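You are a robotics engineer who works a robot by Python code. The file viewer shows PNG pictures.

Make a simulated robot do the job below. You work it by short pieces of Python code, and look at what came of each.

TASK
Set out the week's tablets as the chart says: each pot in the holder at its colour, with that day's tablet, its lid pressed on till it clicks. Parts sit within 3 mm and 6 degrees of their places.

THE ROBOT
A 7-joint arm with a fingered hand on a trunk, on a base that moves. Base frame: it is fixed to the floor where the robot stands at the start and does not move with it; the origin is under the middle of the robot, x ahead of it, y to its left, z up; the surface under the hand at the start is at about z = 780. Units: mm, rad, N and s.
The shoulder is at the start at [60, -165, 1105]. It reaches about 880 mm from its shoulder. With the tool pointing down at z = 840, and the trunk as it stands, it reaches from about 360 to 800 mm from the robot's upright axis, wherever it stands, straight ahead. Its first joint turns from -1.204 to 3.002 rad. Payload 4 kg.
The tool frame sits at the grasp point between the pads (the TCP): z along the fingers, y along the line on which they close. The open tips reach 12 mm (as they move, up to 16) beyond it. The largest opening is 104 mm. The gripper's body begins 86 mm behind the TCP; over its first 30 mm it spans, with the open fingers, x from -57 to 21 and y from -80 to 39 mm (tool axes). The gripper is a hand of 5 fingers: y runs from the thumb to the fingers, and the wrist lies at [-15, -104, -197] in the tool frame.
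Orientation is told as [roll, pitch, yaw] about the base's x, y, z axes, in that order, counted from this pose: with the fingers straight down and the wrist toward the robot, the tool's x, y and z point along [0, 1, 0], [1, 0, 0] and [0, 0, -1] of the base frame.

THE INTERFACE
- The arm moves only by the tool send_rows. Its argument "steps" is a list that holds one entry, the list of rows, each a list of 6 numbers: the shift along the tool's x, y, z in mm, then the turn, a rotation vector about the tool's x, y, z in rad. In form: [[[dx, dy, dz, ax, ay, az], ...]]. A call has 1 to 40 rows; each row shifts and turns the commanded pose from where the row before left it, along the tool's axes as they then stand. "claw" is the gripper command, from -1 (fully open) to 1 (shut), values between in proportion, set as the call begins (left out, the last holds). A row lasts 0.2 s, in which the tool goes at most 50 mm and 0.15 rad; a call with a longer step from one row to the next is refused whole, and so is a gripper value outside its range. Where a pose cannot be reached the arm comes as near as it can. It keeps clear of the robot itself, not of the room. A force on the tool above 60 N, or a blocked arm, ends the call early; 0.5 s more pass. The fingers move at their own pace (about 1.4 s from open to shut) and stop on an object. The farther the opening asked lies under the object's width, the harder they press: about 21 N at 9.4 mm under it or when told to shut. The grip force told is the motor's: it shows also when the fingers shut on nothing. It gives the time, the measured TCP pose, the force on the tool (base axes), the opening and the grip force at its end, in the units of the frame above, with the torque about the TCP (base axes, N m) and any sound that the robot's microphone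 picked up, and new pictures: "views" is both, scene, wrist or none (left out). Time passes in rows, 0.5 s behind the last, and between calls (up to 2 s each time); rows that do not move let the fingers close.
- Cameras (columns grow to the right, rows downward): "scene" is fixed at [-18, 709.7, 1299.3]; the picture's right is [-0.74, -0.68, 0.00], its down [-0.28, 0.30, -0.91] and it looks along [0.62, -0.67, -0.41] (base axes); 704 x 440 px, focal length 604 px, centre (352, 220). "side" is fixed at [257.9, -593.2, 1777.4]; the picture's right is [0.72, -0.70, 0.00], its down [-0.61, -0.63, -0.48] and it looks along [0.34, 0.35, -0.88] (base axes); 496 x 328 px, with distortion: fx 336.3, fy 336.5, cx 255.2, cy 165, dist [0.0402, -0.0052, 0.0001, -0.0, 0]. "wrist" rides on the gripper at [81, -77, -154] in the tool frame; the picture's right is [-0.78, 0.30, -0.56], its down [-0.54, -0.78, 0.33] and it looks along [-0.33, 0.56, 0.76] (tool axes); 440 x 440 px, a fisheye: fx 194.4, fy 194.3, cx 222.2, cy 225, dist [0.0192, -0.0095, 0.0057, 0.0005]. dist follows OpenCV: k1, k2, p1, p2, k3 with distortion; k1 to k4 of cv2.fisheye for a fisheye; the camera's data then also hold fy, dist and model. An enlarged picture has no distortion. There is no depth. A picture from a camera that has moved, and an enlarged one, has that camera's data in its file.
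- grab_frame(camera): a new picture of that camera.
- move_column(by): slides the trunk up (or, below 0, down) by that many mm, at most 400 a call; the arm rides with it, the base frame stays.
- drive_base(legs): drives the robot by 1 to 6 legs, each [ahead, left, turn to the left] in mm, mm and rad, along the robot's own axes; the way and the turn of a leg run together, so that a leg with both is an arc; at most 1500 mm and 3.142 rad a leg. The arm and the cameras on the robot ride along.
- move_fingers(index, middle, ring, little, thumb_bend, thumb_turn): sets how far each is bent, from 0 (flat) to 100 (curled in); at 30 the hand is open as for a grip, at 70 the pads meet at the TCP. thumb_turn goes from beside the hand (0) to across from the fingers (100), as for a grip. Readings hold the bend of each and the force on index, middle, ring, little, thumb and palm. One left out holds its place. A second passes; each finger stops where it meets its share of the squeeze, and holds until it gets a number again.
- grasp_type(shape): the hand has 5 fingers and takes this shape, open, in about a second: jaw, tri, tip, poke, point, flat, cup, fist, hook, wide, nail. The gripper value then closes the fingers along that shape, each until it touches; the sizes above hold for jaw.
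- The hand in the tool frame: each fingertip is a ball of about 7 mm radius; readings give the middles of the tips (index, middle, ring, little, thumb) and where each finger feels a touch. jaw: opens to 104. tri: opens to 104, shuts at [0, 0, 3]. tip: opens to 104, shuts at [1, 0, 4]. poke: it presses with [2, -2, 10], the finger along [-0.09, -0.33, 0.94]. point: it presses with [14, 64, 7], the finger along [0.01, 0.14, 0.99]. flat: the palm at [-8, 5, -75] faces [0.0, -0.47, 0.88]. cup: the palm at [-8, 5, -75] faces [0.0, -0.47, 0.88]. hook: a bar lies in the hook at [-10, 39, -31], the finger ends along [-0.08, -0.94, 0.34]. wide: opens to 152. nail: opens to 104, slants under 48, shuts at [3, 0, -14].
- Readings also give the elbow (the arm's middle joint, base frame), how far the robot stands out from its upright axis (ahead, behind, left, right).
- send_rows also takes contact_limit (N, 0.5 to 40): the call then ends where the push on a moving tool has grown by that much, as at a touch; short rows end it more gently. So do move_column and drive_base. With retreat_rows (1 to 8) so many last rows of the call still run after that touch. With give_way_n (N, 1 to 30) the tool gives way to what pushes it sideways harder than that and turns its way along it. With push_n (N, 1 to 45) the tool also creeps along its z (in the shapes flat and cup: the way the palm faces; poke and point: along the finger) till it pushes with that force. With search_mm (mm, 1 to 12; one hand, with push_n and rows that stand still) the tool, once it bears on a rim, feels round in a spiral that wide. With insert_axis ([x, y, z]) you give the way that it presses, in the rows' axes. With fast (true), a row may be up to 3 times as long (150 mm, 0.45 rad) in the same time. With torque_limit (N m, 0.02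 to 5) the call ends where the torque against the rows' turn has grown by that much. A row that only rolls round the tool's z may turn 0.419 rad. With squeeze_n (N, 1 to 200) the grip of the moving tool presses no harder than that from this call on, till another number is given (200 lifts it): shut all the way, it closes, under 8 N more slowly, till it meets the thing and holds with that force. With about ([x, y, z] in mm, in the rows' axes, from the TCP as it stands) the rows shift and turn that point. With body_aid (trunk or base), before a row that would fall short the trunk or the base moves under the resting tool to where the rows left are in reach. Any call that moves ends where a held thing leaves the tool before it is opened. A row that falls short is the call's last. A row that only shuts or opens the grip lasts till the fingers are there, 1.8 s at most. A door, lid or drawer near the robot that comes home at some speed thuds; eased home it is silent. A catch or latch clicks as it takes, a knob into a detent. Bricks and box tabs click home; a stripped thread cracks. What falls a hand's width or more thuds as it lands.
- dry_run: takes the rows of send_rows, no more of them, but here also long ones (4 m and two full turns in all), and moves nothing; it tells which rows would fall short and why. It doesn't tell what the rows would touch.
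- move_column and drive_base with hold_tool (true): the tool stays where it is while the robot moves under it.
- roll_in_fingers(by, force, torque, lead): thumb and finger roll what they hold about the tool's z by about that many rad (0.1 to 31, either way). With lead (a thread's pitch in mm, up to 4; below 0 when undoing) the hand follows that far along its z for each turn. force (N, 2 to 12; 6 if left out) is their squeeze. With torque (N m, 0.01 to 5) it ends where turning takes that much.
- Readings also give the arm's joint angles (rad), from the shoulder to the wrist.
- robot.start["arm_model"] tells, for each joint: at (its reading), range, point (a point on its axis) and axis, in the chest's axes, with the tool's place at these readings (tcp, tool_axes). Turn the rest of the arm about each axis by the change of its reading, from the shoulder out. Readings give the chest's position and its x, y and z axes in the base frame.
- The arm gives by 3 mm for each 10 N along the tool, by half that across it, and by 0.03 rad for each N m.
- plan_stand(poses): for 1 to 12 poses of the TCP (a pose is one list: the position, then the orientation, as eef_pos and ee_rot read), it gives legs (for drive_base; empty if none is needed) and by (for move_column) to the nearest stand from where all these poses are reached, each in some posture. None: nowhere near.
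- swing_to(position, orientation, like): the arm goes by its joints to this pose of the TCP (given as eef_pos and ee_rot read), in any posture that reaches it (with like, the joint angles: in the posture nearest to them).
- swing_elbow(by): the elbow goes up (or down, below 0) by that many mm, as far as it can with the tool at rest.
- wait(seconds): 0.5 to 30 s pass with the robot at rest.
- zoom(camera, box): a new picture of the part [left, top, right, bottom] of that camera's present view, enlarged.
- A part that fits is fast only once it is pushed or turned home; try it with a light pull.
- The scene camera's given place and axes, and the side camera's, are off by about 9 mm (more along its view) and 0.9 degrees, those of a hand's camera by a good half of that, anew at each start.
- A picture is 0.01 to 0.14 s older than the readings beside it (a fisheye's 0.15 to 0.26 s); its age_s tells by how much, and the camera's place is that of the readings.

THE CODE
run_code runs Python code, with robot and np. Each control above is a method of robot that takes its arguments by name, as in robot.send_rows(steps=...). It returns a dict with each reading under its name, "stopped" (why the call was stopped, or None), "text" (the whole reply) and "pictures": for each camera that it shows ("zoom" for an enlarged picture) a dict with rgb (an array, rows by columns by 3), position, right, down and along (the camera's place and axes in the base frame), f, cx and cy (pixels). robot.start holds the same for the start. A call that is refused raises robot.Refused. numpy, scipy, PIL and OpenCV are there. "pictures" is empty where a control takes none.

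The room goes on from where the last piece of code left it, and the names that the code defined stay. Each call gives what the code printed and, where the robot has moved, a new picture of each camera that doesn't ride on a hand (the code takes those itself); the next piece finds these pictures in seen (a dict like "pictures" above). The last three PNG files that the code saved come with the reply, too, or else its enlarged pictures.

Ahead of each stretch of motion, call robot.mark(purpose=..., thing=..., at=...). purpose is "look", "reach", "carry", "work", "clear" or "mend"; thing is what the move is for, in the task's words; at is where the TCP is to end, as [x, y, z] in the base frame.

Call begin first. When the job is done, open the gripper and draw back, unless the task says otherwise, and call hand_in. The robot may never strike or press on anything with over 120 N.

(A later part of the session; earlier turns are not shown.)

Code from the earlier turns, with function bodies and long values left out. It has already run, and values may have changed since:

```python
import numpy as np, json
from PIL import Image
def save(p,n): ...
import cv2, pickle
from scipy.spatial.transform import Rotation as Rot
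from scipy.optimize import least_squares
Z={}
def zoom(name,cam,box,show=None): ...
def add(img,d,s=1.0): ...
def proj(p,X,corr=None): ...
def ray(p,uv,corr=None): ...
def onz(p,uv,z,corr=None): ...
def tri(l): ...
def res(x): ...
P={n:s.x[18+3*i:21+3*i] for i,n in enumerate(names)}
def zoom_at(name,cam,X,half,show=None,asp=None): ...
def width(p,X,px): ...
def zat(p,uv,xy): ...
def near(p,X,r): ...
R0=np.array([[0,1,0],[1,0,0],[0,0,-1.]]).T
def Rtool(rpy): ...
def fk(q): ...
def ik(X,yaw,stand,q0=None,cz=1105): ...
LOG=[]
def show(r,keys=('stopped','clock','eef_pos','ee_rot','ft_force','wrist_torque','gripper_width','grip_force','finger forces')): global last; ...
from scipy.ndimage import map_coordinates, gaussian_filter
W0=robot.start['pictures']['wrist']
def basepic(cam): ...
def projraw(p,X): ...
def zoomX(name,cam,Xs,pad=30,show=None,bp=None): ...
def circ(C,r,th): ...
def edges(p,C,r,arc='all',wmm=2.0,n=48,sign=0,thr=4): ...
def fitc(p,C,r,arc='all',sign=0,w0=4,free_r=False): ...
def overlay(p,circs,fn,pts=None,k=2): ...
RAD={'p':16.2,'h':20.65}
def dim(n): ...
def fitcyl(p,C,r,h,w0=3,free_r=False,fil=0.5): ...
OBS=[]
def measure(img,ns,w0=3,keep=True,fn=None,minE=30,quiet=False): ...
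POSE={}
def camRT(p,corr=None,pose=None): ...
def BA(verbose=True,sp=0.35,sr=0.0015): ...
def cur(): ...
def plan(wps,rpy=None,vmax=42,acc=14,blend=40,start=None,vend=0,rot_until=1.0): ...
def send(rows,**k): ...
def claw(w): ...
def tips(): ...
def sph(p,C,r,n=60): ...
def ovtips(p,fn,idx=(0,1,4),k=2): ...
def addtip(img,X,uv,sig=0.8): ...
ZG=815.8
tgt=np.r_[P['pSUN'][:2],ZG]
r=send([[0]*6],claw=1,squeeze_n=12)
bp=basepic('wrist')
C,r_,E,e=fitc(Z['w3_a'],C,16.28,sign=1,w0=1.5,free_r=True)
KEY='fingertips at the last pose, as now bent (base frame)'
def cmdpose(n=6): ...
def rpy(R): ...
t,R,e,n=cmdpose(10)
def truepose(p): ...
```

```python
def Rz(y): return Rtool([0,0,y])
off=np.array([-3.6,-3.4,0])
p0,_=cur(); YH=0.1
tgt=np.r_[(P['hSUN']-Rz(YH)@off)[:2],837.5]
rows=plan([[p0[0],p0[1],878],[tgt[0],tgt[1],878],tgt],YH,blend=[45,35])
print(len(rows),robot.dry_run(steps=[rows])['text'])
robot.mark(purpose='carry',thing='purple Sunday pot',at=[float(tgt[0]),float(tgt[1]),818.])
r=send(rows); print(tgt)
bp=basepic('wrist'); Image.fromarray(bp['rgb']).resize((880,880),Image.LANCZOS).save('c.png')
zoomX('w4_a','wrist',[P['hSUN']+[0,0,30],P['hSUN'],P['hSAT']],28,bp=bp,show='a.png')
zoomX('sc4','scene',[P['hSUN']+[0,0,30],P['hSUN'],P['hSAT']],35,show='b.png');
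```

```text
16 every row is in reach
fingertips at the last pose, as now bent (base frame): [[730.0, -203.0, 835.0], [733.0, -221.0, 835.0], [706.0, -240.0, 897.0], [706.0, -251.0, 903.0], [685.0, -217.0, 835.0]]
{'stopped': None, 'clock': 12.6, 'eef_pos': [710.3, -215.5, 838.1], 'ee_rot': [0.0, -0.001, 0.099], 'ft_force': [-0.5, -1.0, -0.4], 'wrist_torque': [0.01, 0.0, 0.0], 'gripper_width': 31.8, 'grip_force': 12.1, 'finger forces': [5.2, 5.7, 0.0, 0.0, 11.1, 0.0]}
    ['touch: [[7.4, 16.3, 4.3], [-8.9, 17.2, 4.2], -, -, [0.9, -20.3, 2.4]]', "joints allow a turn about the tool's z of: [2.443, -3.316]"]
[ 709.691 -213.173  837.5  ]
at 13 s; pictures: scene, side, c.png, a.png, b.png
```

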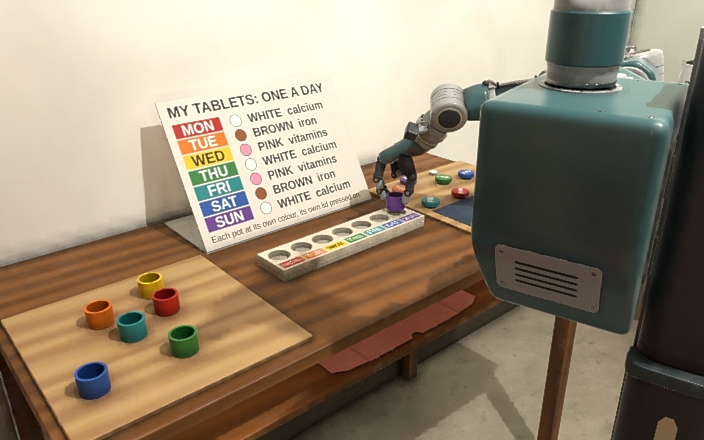

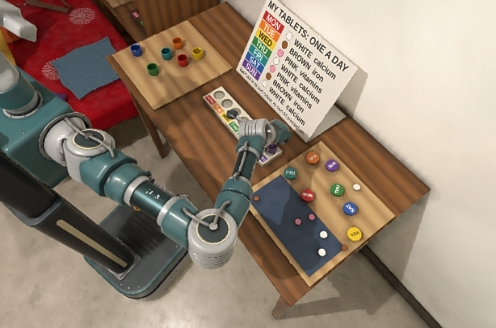

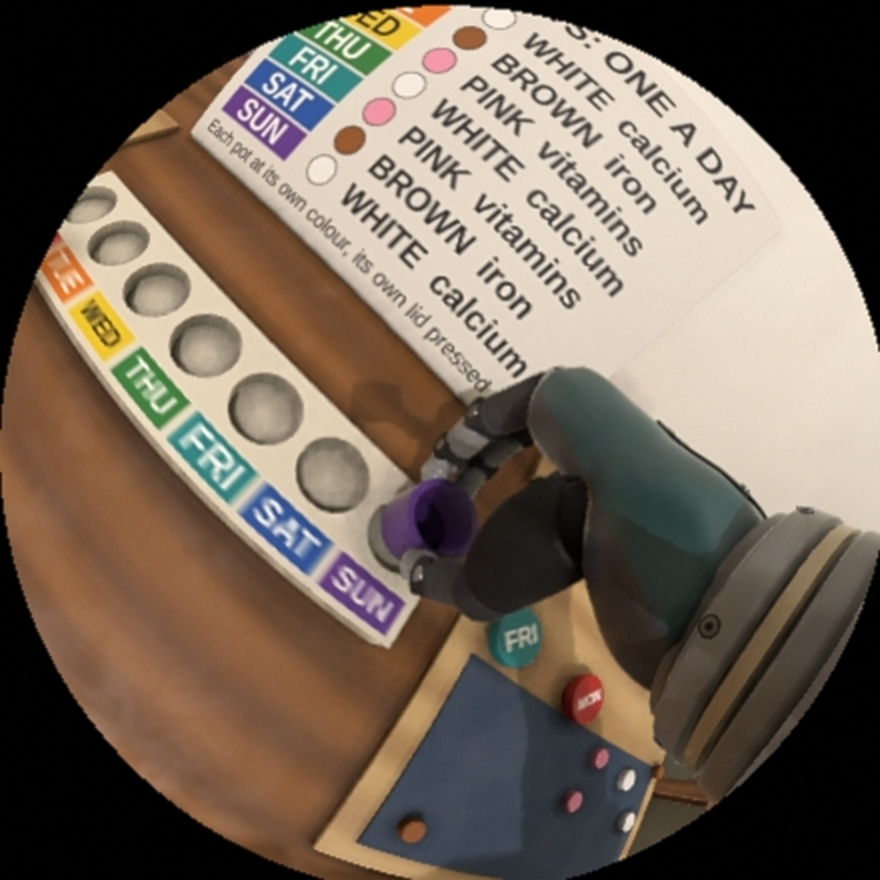

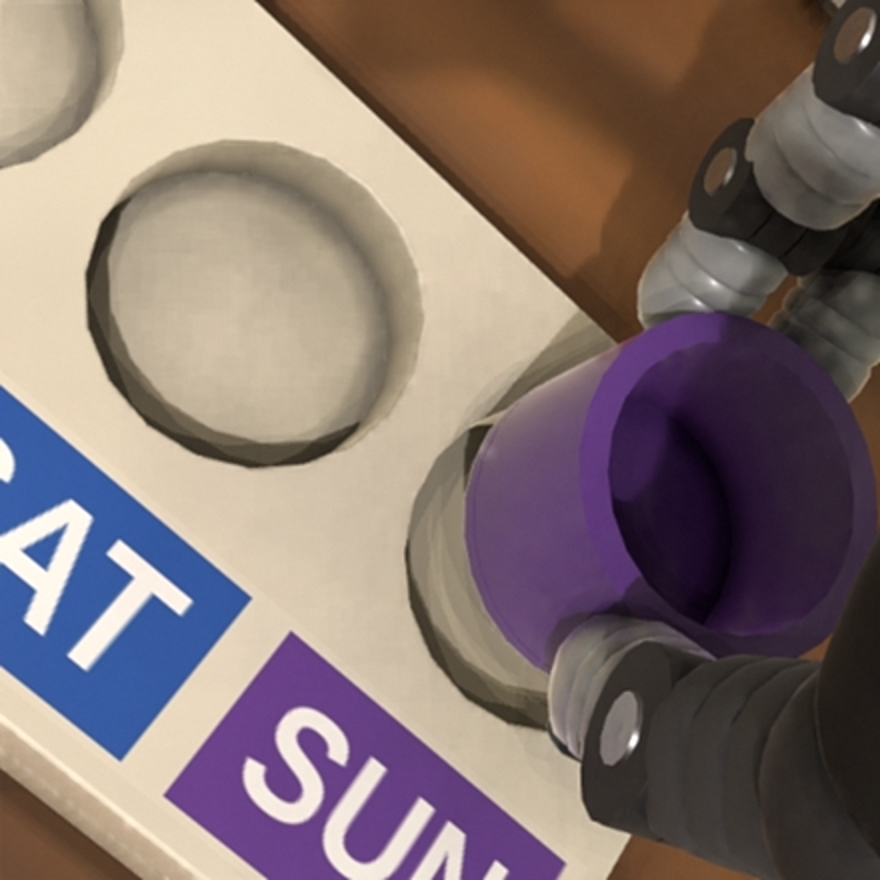

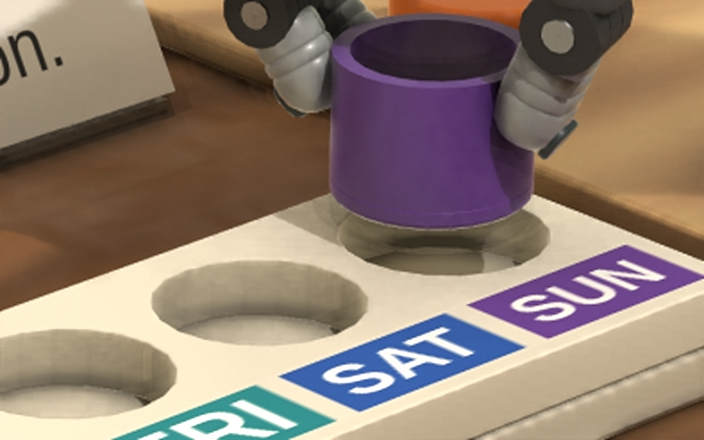

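```python
_camRT0=camRT
def camRT(p,corr=None,pose=None): return _camRT0(p,corr,POSE if pose is None else pose)
def search(p,X,tg3,out3,wmm,sign=0,thr=3):
    uv=proj(p,X); tg=proj(p,X+.2*tg3)-uv; tg/=np.linalg.norm(tg,axis=1)[:,None]
    nn=np.stack([tg[:,1],-tg[:,0]],1); sc=((proj(p,X+out3)-uv)*nn).sum(1); nn*=np.sign(sc)[:,None]
    R,t=camRT(p); ppm=p['f']/((X-t)@R[:,2])
    if 'blur' not in p: p['blur']=gaussian_filter(p['rgb'].astype(float),(0.8,0.8,0))
    im=p['blur'];H,W=im.shape[:2]; E=[]
    for i in range(len(X)):
        w=max(2.0,wmm*ppm[i]); s=np.arange(-w,w+.01,.25); q=uv[i]+s[:,None]*nn[i]
        if q.min()<2 or q[:,0].max()>W-2 or q[:,1].max()>H-2: continue
        pr=sum(np.stack([map_coordinates(im[...,c],[q[:,1]+o*tg[i,1]-.5,q[:,0]+o*tg[i,0]-.5],order=1) for c in range(3)],1) for o in(-1,0,1))/3
        g=gaussian_filter(np.gradient(pr,.25,axis=0),(2,0))
        m=np.linalg.norm(g,axis=1) if sign==0 else sign*g.sum(1)/1.73
        j=m.argmax()
        if j<2 or j>len(s)-3 or m[j]<thr: continue
        E.append((i,*(uv[i]+s[j]*nn[i]),*nn[i],ppm[i]))
    return np.array(E).reshape(-1,6)
POT=dict(c=[(16.28,0,'all',1),(19.9,0,'far',0),(19.75,-29.5,'near',0)],side=(19.9,-3,-26))
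def model_pts(p,M,x):
    Rm=Rot.from_rotvec([x[3],x[4],0]).as_matrix(); R,t=camRT(p); tl=Rm.T@(t-x[:3]); a0=np.arctan2(tl[1],tl[0]); G=[]
    for r,dz,arc,sign in M['c']:
        th={'all':np.linspace(0,2*np.pi,48,endpoint=False),'near':a0+np.linspace(-1.25,1.25,24),'far':a0+np.pi+np.linspace(-1.4,1.4,24)}[arc]
        o=np.stack([np.cos(th),np.sin(th),0*th],1); G.append((o*r+[0,0,dz],np.stack([-o[:,1],o[:,0],0*th],1),o,sign))
    if 'side' in M:
        r,z0,z1=M['side']; da=np.arccos(r/np.hypot(tl[0],tl[1]))
        for a in(a0+da,a0-da):
            o=np.tile([np.cos(a),np.sin(a),0],(10,1)); G.append((o*r+np.outer(np.linspace(z0,z1,10),[0,0,1]),np.tile([0,0,1.],(10,1)),o,0))
    return Rm,G
def fitobj(imgs,M,x0,ws=(2.5,1.5,.8,.5),fn=None,prior=None,quiet=False):
    x=np.array(x0,float); xp=x.copy(); prior=np.array(prior if prior is not None else [5,5,5,.1,.1])
    for w in ws:
        D=[]
        for im in imgs:
            p=Z[im]; Rm,G=model_pts(p,M,x)
            for L,tg,o,sign in G:
                E=search(p,L@Rm.T+x[:3],tg@Rm.T,o@Rm.T,w,sign)
                if len(E): D.append((im,L[E[:,0].astype(int)],E))
        def f(x):
            Rm=Rot.from_rotvec([x[3],x[4],0]).as_matrix()
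            return np.concatenate([((proj(Z[im],L@Rm.T+x[:3])-E[:,1:3])*E[:,3:5]).sum(1)/E[:,5] for im,L,E in D]+[(x-xp)/prior*.15])
        s=least_squares(f,x,loss='cauchy',f_scale=max(.1,w*.15),x_scale=[1,1,1,.03,.03]); x=s.x
    good=abs(s.fun[:-5])<.25
    if not quiet: print('fit',imgs,x[:3].round(2),'tilt',(x[3:]*1e3).round(),'n',good.sum(),'/',len(good),'med',np.median(abs(s.fun)).round(3))
    if fn:
        ims=[]
        for im in imgs:
            p=Z[im]; Rm,G=model_pts(p,M,x); a=overlay(p,[],None,np.concatenate([proj(p,g[0]@Rm.T+x[:3]) for g in G]),2)
            ims.append(cv2.resize(a,(int(a.shape[1]*700/a.shape[0]),700),interpolation=cv2.INTER_AREA))
        Image.fromarray(np.concatenate(ims,1)).save(fn)
    return x
def axispt(x,dz): return x[:3]+Rot.from_rotvec([x[3],x[4],0]).apply([0,0,dz])
for d in['SAT','FRI','THU','WED']:
    zoomX('w4_'+d,'wrist',[P['h'+d]],30,bp=bp); measure('w4_'+d,['h'+d],4)
for n in['lMON','tB1','tP1','tP2','tW2','tW3']:
    zoomX('w4_'+n,'wrist',[P[n]],30,bp=bp); measure('w4_'+n,[n],3)
BA(1,sp=1.2,sr=0.003)
p0,R_=cur(); x0=np.r_[p0+R_@[-3.6,-3.4,-3.3],0,0]
zoomX('w4_p','wrist',[x0[:3],x0[:3]-[0,0,28]],26,bp=bp)
measure('sc4',['hSAT'],2,keep=False)
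for ims in(['w4_p'],['sc4'],['w4_p','sc4']):
    x=fitobj(ims,POT,x0,ws=(3.5,2.5,1.5,.8,.5),fn='a.png'); print('  bottom-hole',(axispt(x,-29.6)-P['hSUN']).round(2))
```

```text
w4_SAT hSAT [-2.11 -0.19] 20.78 46 0.07 
w4_FRI hFRI [-2.11 -0.25] 20.76 46 0.07 
w4_THU hTHU [-2.2  -0.29] 20.74 46 0.07 
w4_WED hWED [-2.19 -0.34] 20.76 47 0.08 
w4_lMON lMON [-2.11 -0.23] 20.91 47 0.22 
w4_tB1 tB1 [-1.74  0.18] 8.2 41 0.09 
w4_tP1 tP1 [-2.49  0.4 ] 9.15 46 0.16 
w4_tP2 tP2 [-1.82  0.38] 9.17 46 0.24 
w4_tW2 tW2 [-1.82  0.19] 10.81 45 0.25 
w4_tW3 tW3 [-2.01  0.41] 10.86 41 0.26 BAD
cost 46.5 443 radii [16.278 20.669]
scene [-3.05  1.03 -3.46] [7.9 0.3 7.8]
side [-0.95  3.16  1.93] [-5.9  8.4 -2.8]
wrist [3.18 2.08 4.29] [-5.4 -6.2 -3.9]
wrist sd [0.53 0.54 0.98] [2.1 1.8 2.1]
(np.float64(505.7), np.float64(293.8), np.float64(1020.4)) [ 0.19 -0.53 -0.51] [-0.4  0.4  1.5]
(np.float64(506.9), np.float64(288.5), np.float64(969.0)) [1.3  0.74 0.26] [ 1.  -1.3 -0.9]
(np.float64(603.8), np.float64(70.5), np.float64(1187.2)) [-0.31  0.19  0.45] [1.  1.7 1. ]
(np.float64(624.1), np.float64(-143.2), np.float64(992.3)) [1.14 0.13 0.01] [-0.1 -0.  -0.2]
start [ 0.59  1.63 -0.09] [-1.8 -0.6  0.2]
sc4 hSAT [-0.01  0.06] 20.71 48 0.09 
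fit ['w4_p'] [ 709.63 -217.58  841.33] tilt [ -7. -14.] n 86 / 90 med 0.066
  bottom-hole [ 4.24 -0.65  8.19]
fit ['sc4'] [ 713.58 -222.49  838.83] tilt [-9. -3.] n 95 / 98 med 0.049
  bottom-hole [ 7.85 -5.65  5.69]
fit ['w4_p', 'sc4'] [ 709.74 -217.63  841.23] tilt [-6. -7.] n 168 / 189 med 0.082
  bottom-hole [ 4.13 -0.67  8.09]
at 13 s; pictures: a.png
```

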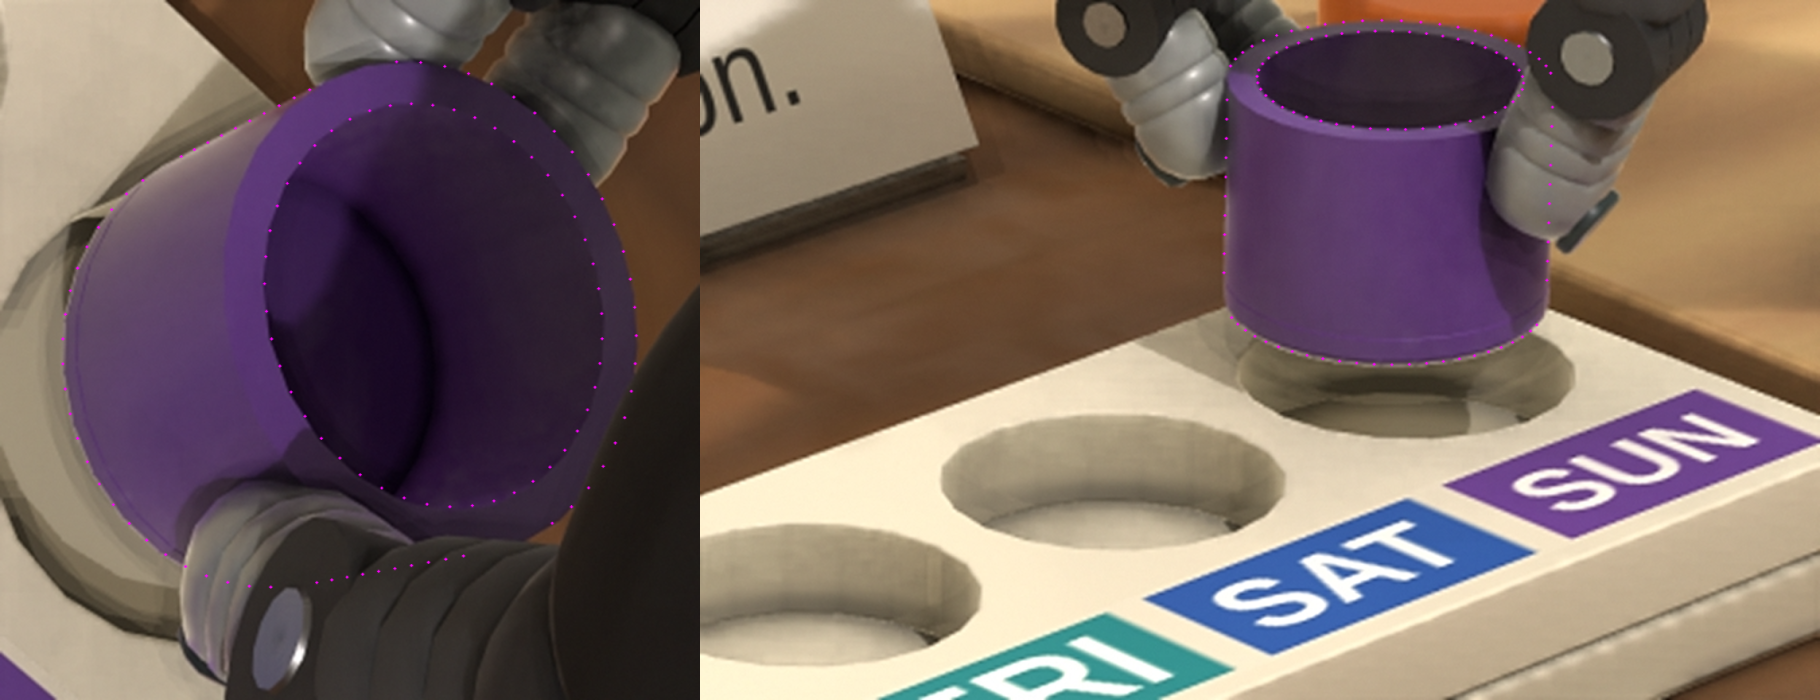

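```python
def rel(ds,**k):
    _,R_=cur(); return send([[*map(float,R_.T@np.array(d,float)),0,0,0] for d in ds],**k)
def locate(bp,ns,w0=4,sp=1.5,sr=0.003,quiet=True):
    # pose of this wrist view from known round features
    global OBS
    key=None;O=[]
    for n in ns:
        im='v%d_%s'%(len(Z),n); p=zoomX(im,'wrist',[P[n]],30,bp=bp); key=p['pose']
        k=len(OBS); measure(im,[n],w0,quiet=quiet); O+=OBS[k:]
    def f(e):
        r=[e/np.array([sp]*3+[sr]*3)]
        for o in O:
            p=Z[o['img']]; R,t=camRT(p,None,{key:e}); q=(P[o['n']]-t)@R
            d=np.array([(o['uv'][0]-p['cx'])/p['f'],(o['uv'][1]-p['cy'])/p['f'],1]); d/=np.linalg.norm(d)
            r.append(np.cross(q,d)/o['sig'])
            if o['n'][0] in 'phq': r.append([(o['ang']*q[2]-RAD['h' if o['n'][0]=='h' else 'p'])/.08])
        return np.concatenate(r)
    s=least_squares(f,np.zeros(6),loss='soft_l1',f_scale=2,x_scale=[1]*3+[.002]*3); POSE[key]=s.x
    print('view',[o['n'] for o in O],s.x[:3].round(2),(s.x[3:]*1e3).round(1),'cost',round(s.cost,1)); return s.x
INH=np.array([-2.0,-1.9,-3.2])
def potcheck(d,refs,fn='a.png',x0=None):
    bp=basepic('wrist'); e=locate(bp,refs); p0,R_=cur()
    if x0 is None: x0=np.r_[p0+e[:3]+R_@INH,0,0]
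    k=len(Z); zoomX('w%d'%k,'wrist',[x0[:3],x0[:3]-[0,0,28]],26,bp=bp); zoomX('s%d'%k,'scene',[x0[:3],x0[:3]-[0,0,35]],38)
    x=fitobj(['w%d'%k],POT,x0,ws=(3.5,2.5,1.5,.8),quiet=True)
    x=fitobj(['w%d'%k,'s%d'%k],POT,x,ws=(1.5,.8,.5),fn=fn)
    dd=axispt(x,-29.6)-P['h'+d]; print('  bottom-hole',dd.round(2),'in hand',(R_.T@(x[:3]-p0-e[:3])).round(1)); return x,dd
r=rel([[-2.6,.45,-2.8],[-1.5,.22,-2.8]])
x,dd=potcheck('SUN',['hSAT','hFRI','hTHU','hWED','tB1'])
```

```text
{'stopped': None, 'clock': 13.3, 'eef_pos': [706.1, -214.4, 831.9], 'ee_rot': [0.0, -0.003, 0.099], 'ft_force': [0.9, -0.7, -0.1], 'wrist_torque': [0.02, 0.01, 0.0], 'gripper_width': 31.8, 'grip_force': 12.1, 'finger forces': [5.3, 5.7, 0.0, 0.0, 11.1, 0.0]}
    ['touch: [[8.3, 16.0, 4.6], [-8.3, 17.3, 5.3], -, -, [0.3, -19.2, 3.2]]', "joints allow a turn about the tool's z of: [2.443, -3.316]"]
view ['hSAT', 'hFRI', 'hTHU', 'hWED', 'tB1'] [ 0.68 -0.22  1.88] [ 0.7 -0.3  1.2] cost 3.6
fit ['w54', 's54'] [ 701.91 -213.55  844.28] tilt [27. 58.] n 70 / 88 med 0.143
  bottom-hole [-5.62  4.37 11.21] in hand [  1.5  -4.7 -10.5]
at 13 s; pictures: scene, side, a.png
```

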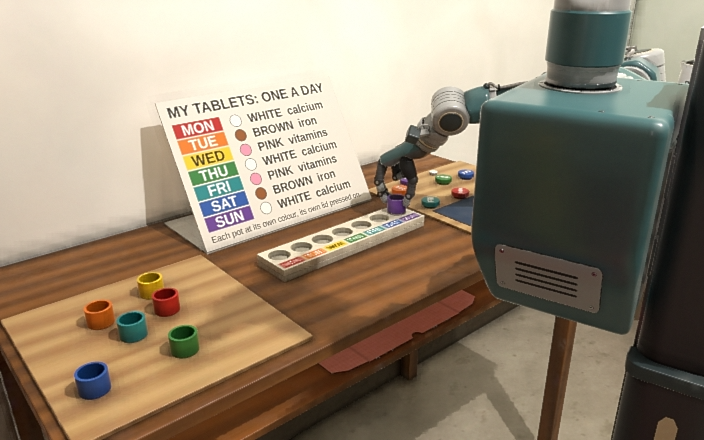

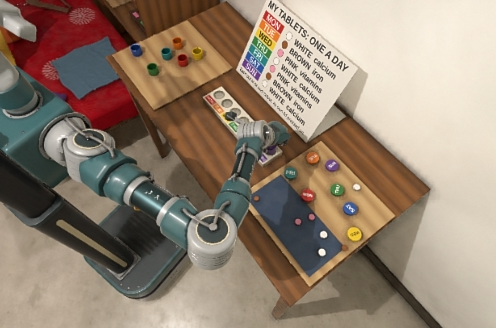

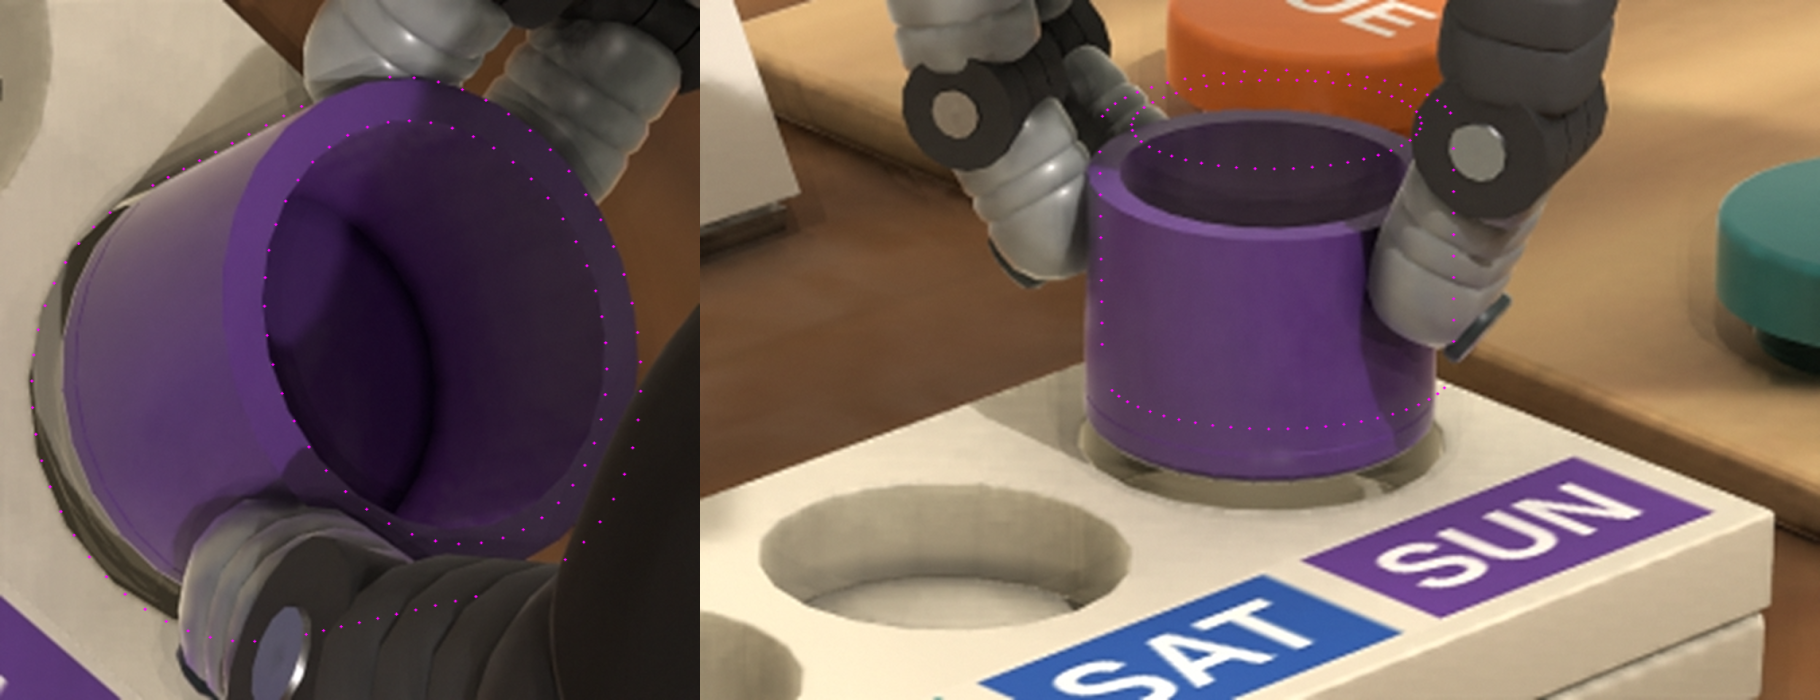

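```python
def potfit(x0,bp,fn='a.png',M=POT):
    k=len(Z); zoomX('w%d'%k,'wrist',[x0[:3],x0[:3]-[0,0,28]],26,bp=bp); zoomX('s%d'%k,'scene',[x0[:3],x0[:3]-[0,0,35]],38)
    best=None
    for dx,dy in[(0,0),(2.5,0),(-2.5,0),(0,2.5),(0,-2.5)]:
        C,r_,E,e=fitc(Z['w%d'%k],x0[:3]+[dx,dy,0],16.28,sign=1,w0=2.5)
        if best is None or len(E)-20*e>best[0]: best=(len(E)-20*e,C)
    x=np.r_[best[1],x0[3:]]
    x=fitobj(['w%d'%k,'s%d'%k],dict(c=M['c'][:2]),x,ws=(1.2,.8),prior=[3,3,2,.02,.02],quiet=True)
    return fitobj(['w%d'%k,'s%d'%k],M,x,ws=(1.0,.7,.5),fn=fn)
def potcheck(d,refs,fn='a.png'):
    bp=basepic('wrist'); e=locate(bp,refs); p0,R_=cur()
    x=potfit(np.r_[p0+e[:3]+R_@INH,0,0],bp,fn)
    dd=axispt(x,-29.6)-P['h'+d]; print('  bottom-hole',dd.round(2),'in hand',(R_.T@(x[:3]-p0-e[:3])).round(1)); return x,dd
x,dd=potcheck('SUN',['hSAT','hFRI','hTHU','hWED','tB1'])
```

```text
view ['hSAT', 'hFRI', 'hTHU', 'hWED', 'tB1'] [ 0.68 -0.21  1.89] [ 0.7 -0.3  1.2] cost 3.7
fit ['w61', 's61'] [ 706.56 -217.15  835.98] tilt [-9. -6.] n 135 / 162 med 0.101
  bottom-hole [ 0.92 -0.28  2.85] in hand [-2.5 -0.5 -2.2]
at 13 s; pictures: a.png
```

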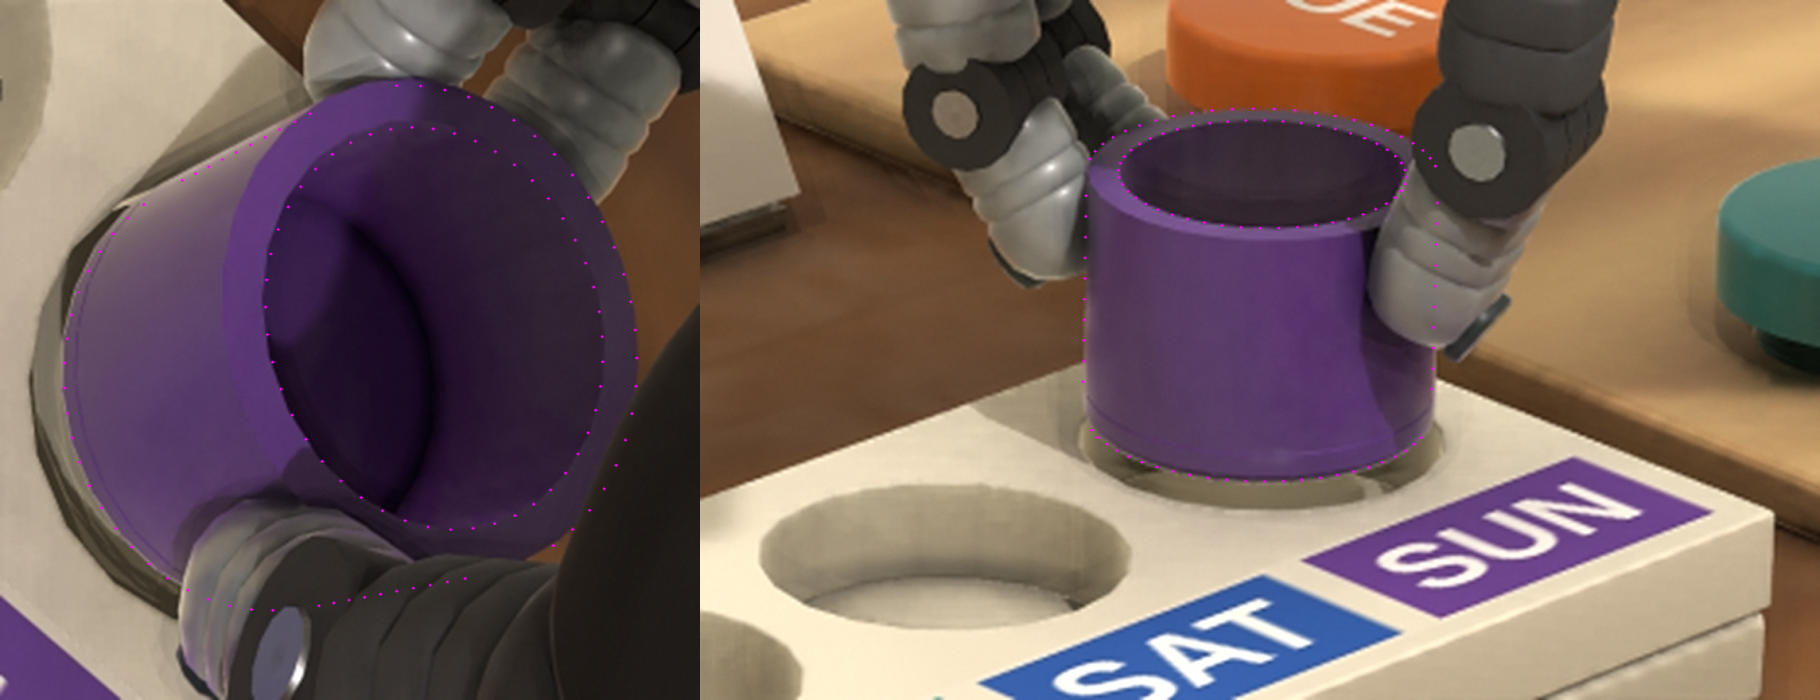

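```python
r=rel([[-0.95,.3,-1.2],[0,0,-2.5],[0,0,-4],[0,0,-4],[0,0,-2],[0,0,-1.5],[0,0,-1]],contact_limit=4)
x,dd=potcheck('SUN',['hSAT','hFRI','hTHU','hWED','tB1'])
```

```text
{'stopped': "stopped in row 7: the force on the tool changed by as much as was asked; the commanded pose now lies on the row's line, as far along as the tool got", 'clock': 15.5, 'eef_pos': [705.6, -214.3, 818.3], 'ee_rot': [0.0, -0.001, 0.099], 'ft_force': [0.5, -1.7, 1.4], 'wrist_torque': [0.01, 0.0, 0.0], 'gripper_width': 31.7, 'grip_force': 11.8, 'finger forces': [5.0, 6.3, 0.0, 0.1, 11.2, 0.0]}
    ['touch: [[6.6, 16.1, 4.1], [-9.4, 17.0, 3.6], -, -, [-0.4, -19.2, 3.6]]', "joints allow a turn about the tool's z of: [2.443, -3.316]"]
view ['hSAT', 'hFRI', 'hTHU', 'hWED', 'tB1'] [ 1.4   0.32 -0.05] [ 0.9 -1.  -0.4] cost 2.5
fit ['w68', 's68'] [ 704.63 -215.5   821.95] tilt [-6. -4.] n 130 / 140 med 0.049
  bottom-hole [ -1.05   1.44 -11.18] in hand [-1.3 -2.5 -3.7]
at 16 s; pictures: scene, side, a.png
```

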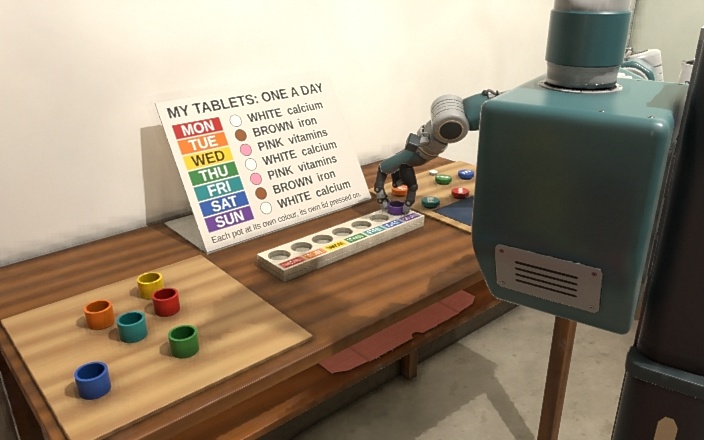

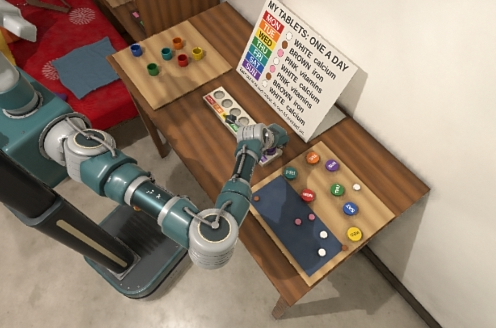

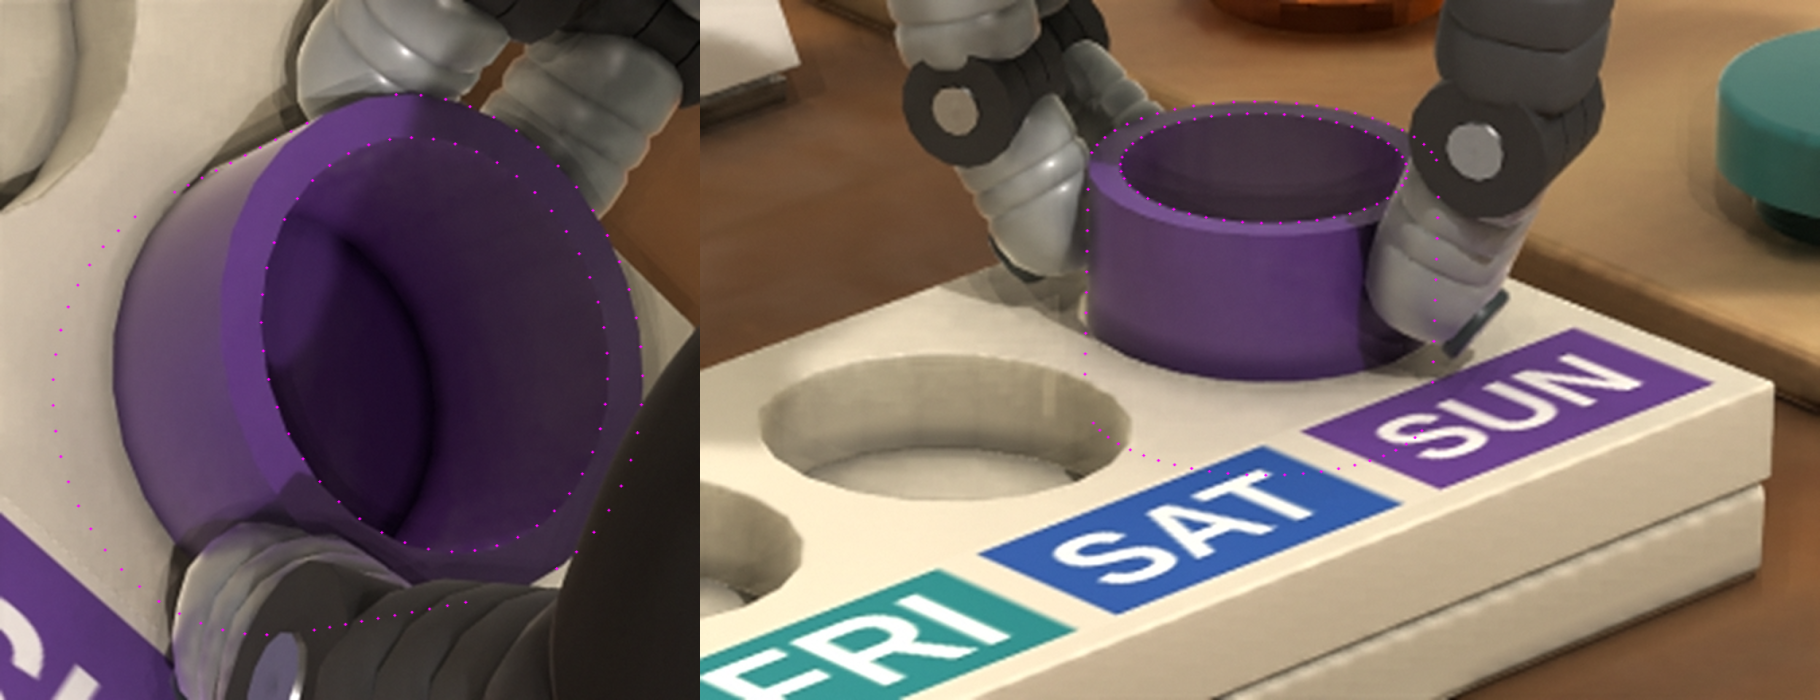

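```python
def cmd():
    t,R,e,n=cmdpose(8); return t,R
def true_tcp(bp):
    p=dict(bp); p['pose']=tuple(np.round(p['position'],1)); R,t=camRT(p)
    # hand-eye as given + correction
    Rt=R@HE_R.T; return t-Rt@HE_t,Rt
def set_he():
    global HE_R,HE_t
    Rs=[];ts=[]
    for p,L in HEP:
        Rt=Rtool(L['ee_rot']); R,t=_camRT0(p); Rs.append(Rt.T@R); ts.append(Rt.T@(t-L['eef_pos']))
    HE_R=Rot.from_matrix(Rs).mean().as_matrix(); HE_t=np.mean(ts,0)
w0=dict(W0);w0['cam']='wrist'
HEP=[(w0,robot.start),(Z['w1_h'],LOG[1]),(Z['w3_a'],LOG[4])]; set_he(); print(HE_t)
bp=basepic('wrist'); tt,Rt=true_tcp(bp); tc,Rc=cmd(); print('true',tt,rpy(Rt)*1e3,'cmd',tc,rpy(Rc)*1e3,'read',last['eef_pos'])
ZG=816.6
YP=dict(SAT=.8,FRI=.7,THU=.55,WED=.5,TUE=.6,MON=.55)
def release(thing,w=57):
    robot.mark(purpose='clear',thing=thing,at=list(last['eef_pos'])); return send([[0]*6],claw=claw(w))
NAME=dict(MON='red Monday',TUE='orange Tuesday',WED='yellow Wednesday',THU='green Thursday',FRI='teal Friday',SAT='blue Saturday',SUN='purple Sunday')
def reach_pot(d,zt=868):
    st=cmd(); p0=st[0]; tgt=np.r_[(P['p'+d]-Rz(YP[d])@[-0.5,-1.0,0])[:2],ZG]
    rows=plan([[p0[0],p0[1],zt],[tgt[0],tgt[1],zt],tgt],YP[d],blend=[32,32],start=st,rot_until=.85,acc=11)
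    dr=robot.dry_run(steps=[rows])['text']; print(len(rows),dr.split('\n')[0]); assert dr.startswith('every row is in reach')
    robot.mark(purpose='reach',thing=NAME[d]+' pot',at=list(map(float,tgt)))
    send(rows); print('aim',tgt)
release('purple Sunday pot')
reach_pot('SAT')
bp=basepic('wrist'); e=locate(bp,['pSAT','pFRI','pTUE','pTHU'],quiet=False); tt,Rt=true_tcp(bp); print('true',tt,rpy(Rt)*1e3,'pot in hand',Rt.T@(P['pSAT']-tt))
Image.fromarray(bp['rgb']).resize((880,880),Image.LANCZOS).save('c.png')
zoomX('sc5','scene',[P['hSUN'],P['hTHU']],35); measure('sc5',['hSAT','hFRI','hTHU'],2,keep=False)
x=fitobj(['sc5'],dict(c=POT['c'][:2]),np.r_[P['hSUN']+[0,0,18],0,0],prior=[1,1,1,.005,.005],fn='a.png'); print(x[:3]-P['hSUN'])
```

```text
[  74.983  -76.752 -152.241]
true [ 706.904 -212.521  818.057] [ -0.192  -2.827 100.137] cmd [ 705.764 -213.226  818.502] [-0.938 -1.999 99.727] read [705.6, -214.3, 818.3]
{'stopped': None, 'clock': 17.2, 'eef_pos': [705.9, -214.0, 818.8], 'ee_rot': [0.0, -0.001, 0.099], 'ft_force': [0.0, -0.3, -0.3], 'wrist_torque': [0.0, 0.0, 0.0], 'gripper_width': 56.9, 'grip_force': 0.0, 'finger forces': [0.0, 0.0, 0.0, 0.0, 0.0, 0.0]}
    ['mean force: [0.52, -0.61, 0.58]', "joints allow a turn about the tool's z of: [2.443, -3.316]"]
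22 every row is in reach
{'stopped': None, 'clock': 22.7, 'eef_pos': [654.1, 475.5, 817.1], 'ee_rot': [0.004, 0.004, 0.8], 'ft_force': [-0.4, 0.2, 0.6], 'wrist_torque': [0.02, -0.03, -0.01], 'gripper_width': 56.9, 'grip_force': 0.1, 'finger forces': [0.1, 0.0, 0.0, 0.0, 0.0, 0.0]}
    ["joints allow a turn about the tool's z of: [0.698, -1.222]"]
aim [652.455 476.634 816.6  ]
v70_pSAT pSAT [ 1.72 -1.52] 16.42 48 0.02 
v71_pFRI pFRI [ 1.46 -1.55] 16.37 37 0.05 
v72_pTUE pTUE [0. 0.] 16.28 0 9 BAD
v73_pTHU pTHU [ 1.54 -1.4 ] 16.36 48 0.01 
view ['pSAT', 'pFRI', 'pTHU'] [-1.68  1.52 -0.13] [-0.9 -0.3  1. ] cost 3.9
true [651.344 478.897 816.387] [  1.455   4.341 801.326] pot in hand [-2.869 -1.859 -1.398]
sc5 hSAT [-0.01 -0.02] 20.7 48 0.07 
sc5 hFRI [ 0.01 -0.02] 20.65 48 0.09 
sc5 hTHU [ 0.03 -0.07] 20.67 48 0.07 
fit ['sc5'] [ 705.29 -216.5   821.46] tilt [-1. -2.] n 72 / 72 med 0.006
[-0.517  0.63  17.925]
at 23 s; pictures: scene, side, c.png, a.png
```

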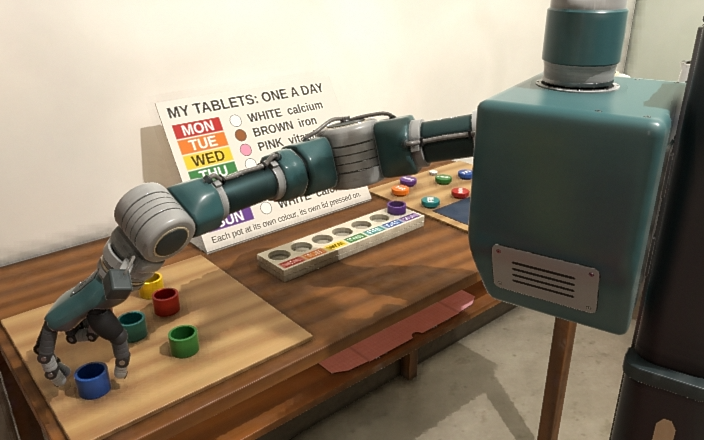

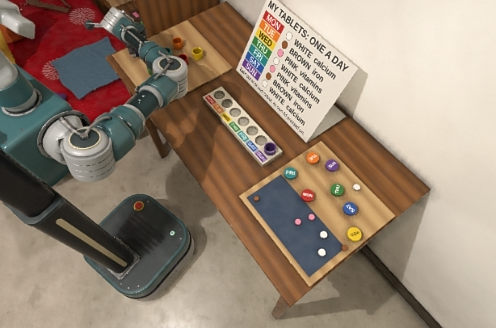

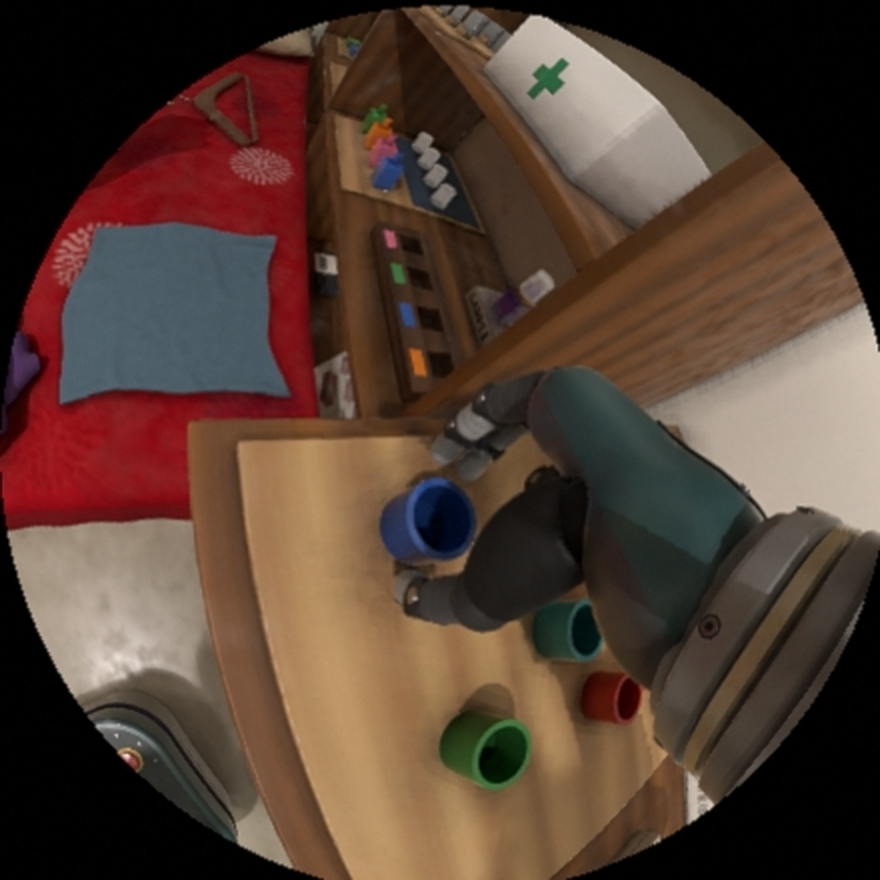

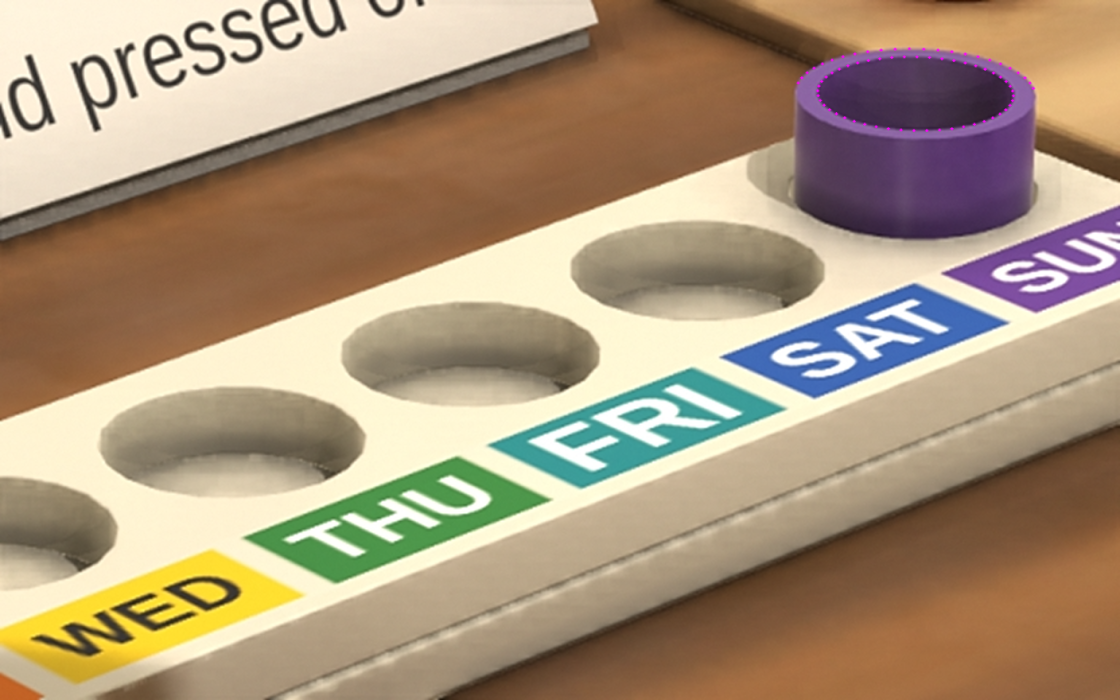

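```python
def inhand_pot(x0,fn='b.png'):
    bp=basepic('wrist'); tt,Rt=true_tcp(bp); k=len(Z)
    p=zoomX('w%d'%k,'wrist',[x0,x0-[0,0,28]],27,bp=bp); best=None
    for dx,dy in[(0,0),(2.5,0),(-2.5,0),(0,2.5),(0,-2.5)]:
        C,r_,E,e=fitc(p,x0+[dx,dy,0],16.28,sign=1,w0=2.5)
        if best is None or len(E)-20*e>best[0]: best=(len(E)-20*e,C)
    x=fitobj(['w%d'%k],POT,np.r_[best[1],0,0],ws=(1,.7,.5),prior=[3,3,1,.03,.03],fn=fn)
    o=Rt.T@(x[:3]-tt); print('in hand',o.round(1)); return o
YH=0.15
def carry_pot(d,o,zt=874,hover=6.5,bias=(0,0,0)):
    st=cmd(); p0=st[0]; R_=Rz(YH)
    tgt=P['h'+d]+[0,0,29.6+hover]-R_@o+bias
    rows=plan([[p0[0],p0[1],zt],[tgt[0],tgt[1],zt],tgt],YH,blend=[26,26],start=st,rot_until=.85,acc=11)
    dr=robot.dry_run(steps=[rows])['text']; print(len(rows),dr.split('\n')[0]); assert dr.startswith('every row is in reach')
    robot.mark(purpose='carry',thing=NAME[d]+' pot',at=list(map(float,tgt-[0,0,hover+11.7])))
    send(rows); print('aim',tgt)
def potcheck(d,refs,o,fn='a.png'):
    bp=basepic('wrist'); e=locate(bp,refs); tt,Rt=true_tcp(bp)
    x=potfit(np.r_[tt+Rt@o,0,0],bp,fn)
    dd=axispt(x,-29.6)-P['h'+d]; print('  true tcp',tt.round(1),(rpy(Rt)*1e3).round(),'bottom-hole',dd.round(2),'in hand',(Rt.T@(x[:3]-tt)).round(1)); return x,dd
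r=send([[0]*6],claw=1,squeeze_n=12)
o=inhand_pot(P['pSAT'])
assert 28<r['gripper_width']<38
carry_pot('SAT',o+[0,1,0],bias=(-1,-.7,0))
x,dd=potcheck('SAT',['hFRI','hTHU','hWED','hTUE','tB1'],o+[0,1,0])
```

```text
{'stopped': None, 'clock': 24.2, 'eef_pos': [654.0, 475.6, 817.3], 'ee_rot': [0.001, 0.004, 0.804], 'ft_force': [0.0, 0.8, -0.4], 'wrist_torque': [-0.03, -0.01, -0.03], 'gripper_width': 30.7, 'grip_force': 8.1, 'finger forces': [4.0, 1.9, 0.1, 0.0, 6.1, 0.0]}
    ['mean force: [0.35, 0.04, 0.32]', 'touch: [[7.7, 16.3, 5.5], [-5.8, 16.0, 3.8], -, -, [0.5, -21.8, 3.3]]', "joints allow a turn about the tool's z of: [0.698, -1.222]"]
fit ['w75'] [651.36 473.5  817.62] tilt [ 5. -7.] n 102 / 104 med 0.038
in hand [-1.7 -3.9 -0.9]
21 every row is in reach
{'stopped': None, 'clock': 29.4, 'eef_pos': [713.3, -166.4, 840.2], 'ee_rot': [0.004, 0.0, 0.152], 'ft_force': [-0.3, -0.1, 0.4], 'wrist_torque': [0.0, 0.0, -0.04], 'gripper_width': 29.5, 'grip_force': 8.4, 'finger forces': [5.5, 3.4, 0.1, 0.0, 8.9, 0.0]}
    ['touch: [[9.7, 15.0, 4.1], [-6.7, 16.0, 4.2], -, -, [0.2, -21.1, 2.9]]', "joints allow a turn about the tool's z of: [2.269, -3.491]"]
aim [ 713.036 -165.93   838.725]
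view ['hFRI', 'hTHU', 'hWED', 'hTUE', 'tB1'] [-0.1  -1.55  0.32] [ 0.6 -0.6 -0.7] cost 2.2
fit ['w81', 's81'] [ 712.15 -169.01  840.49] tilt [-12.   1.] n 166 / 202 med 0.091
  true tcp [ 714.6 -166.8  839.1] [  3.   2. 150.] bottom-hole [ 0.72 -1.98  7.32] in hand [-1.8 -2.8 -1.3]
at 29 s; pictures: scene, side, b.png, a.png
```

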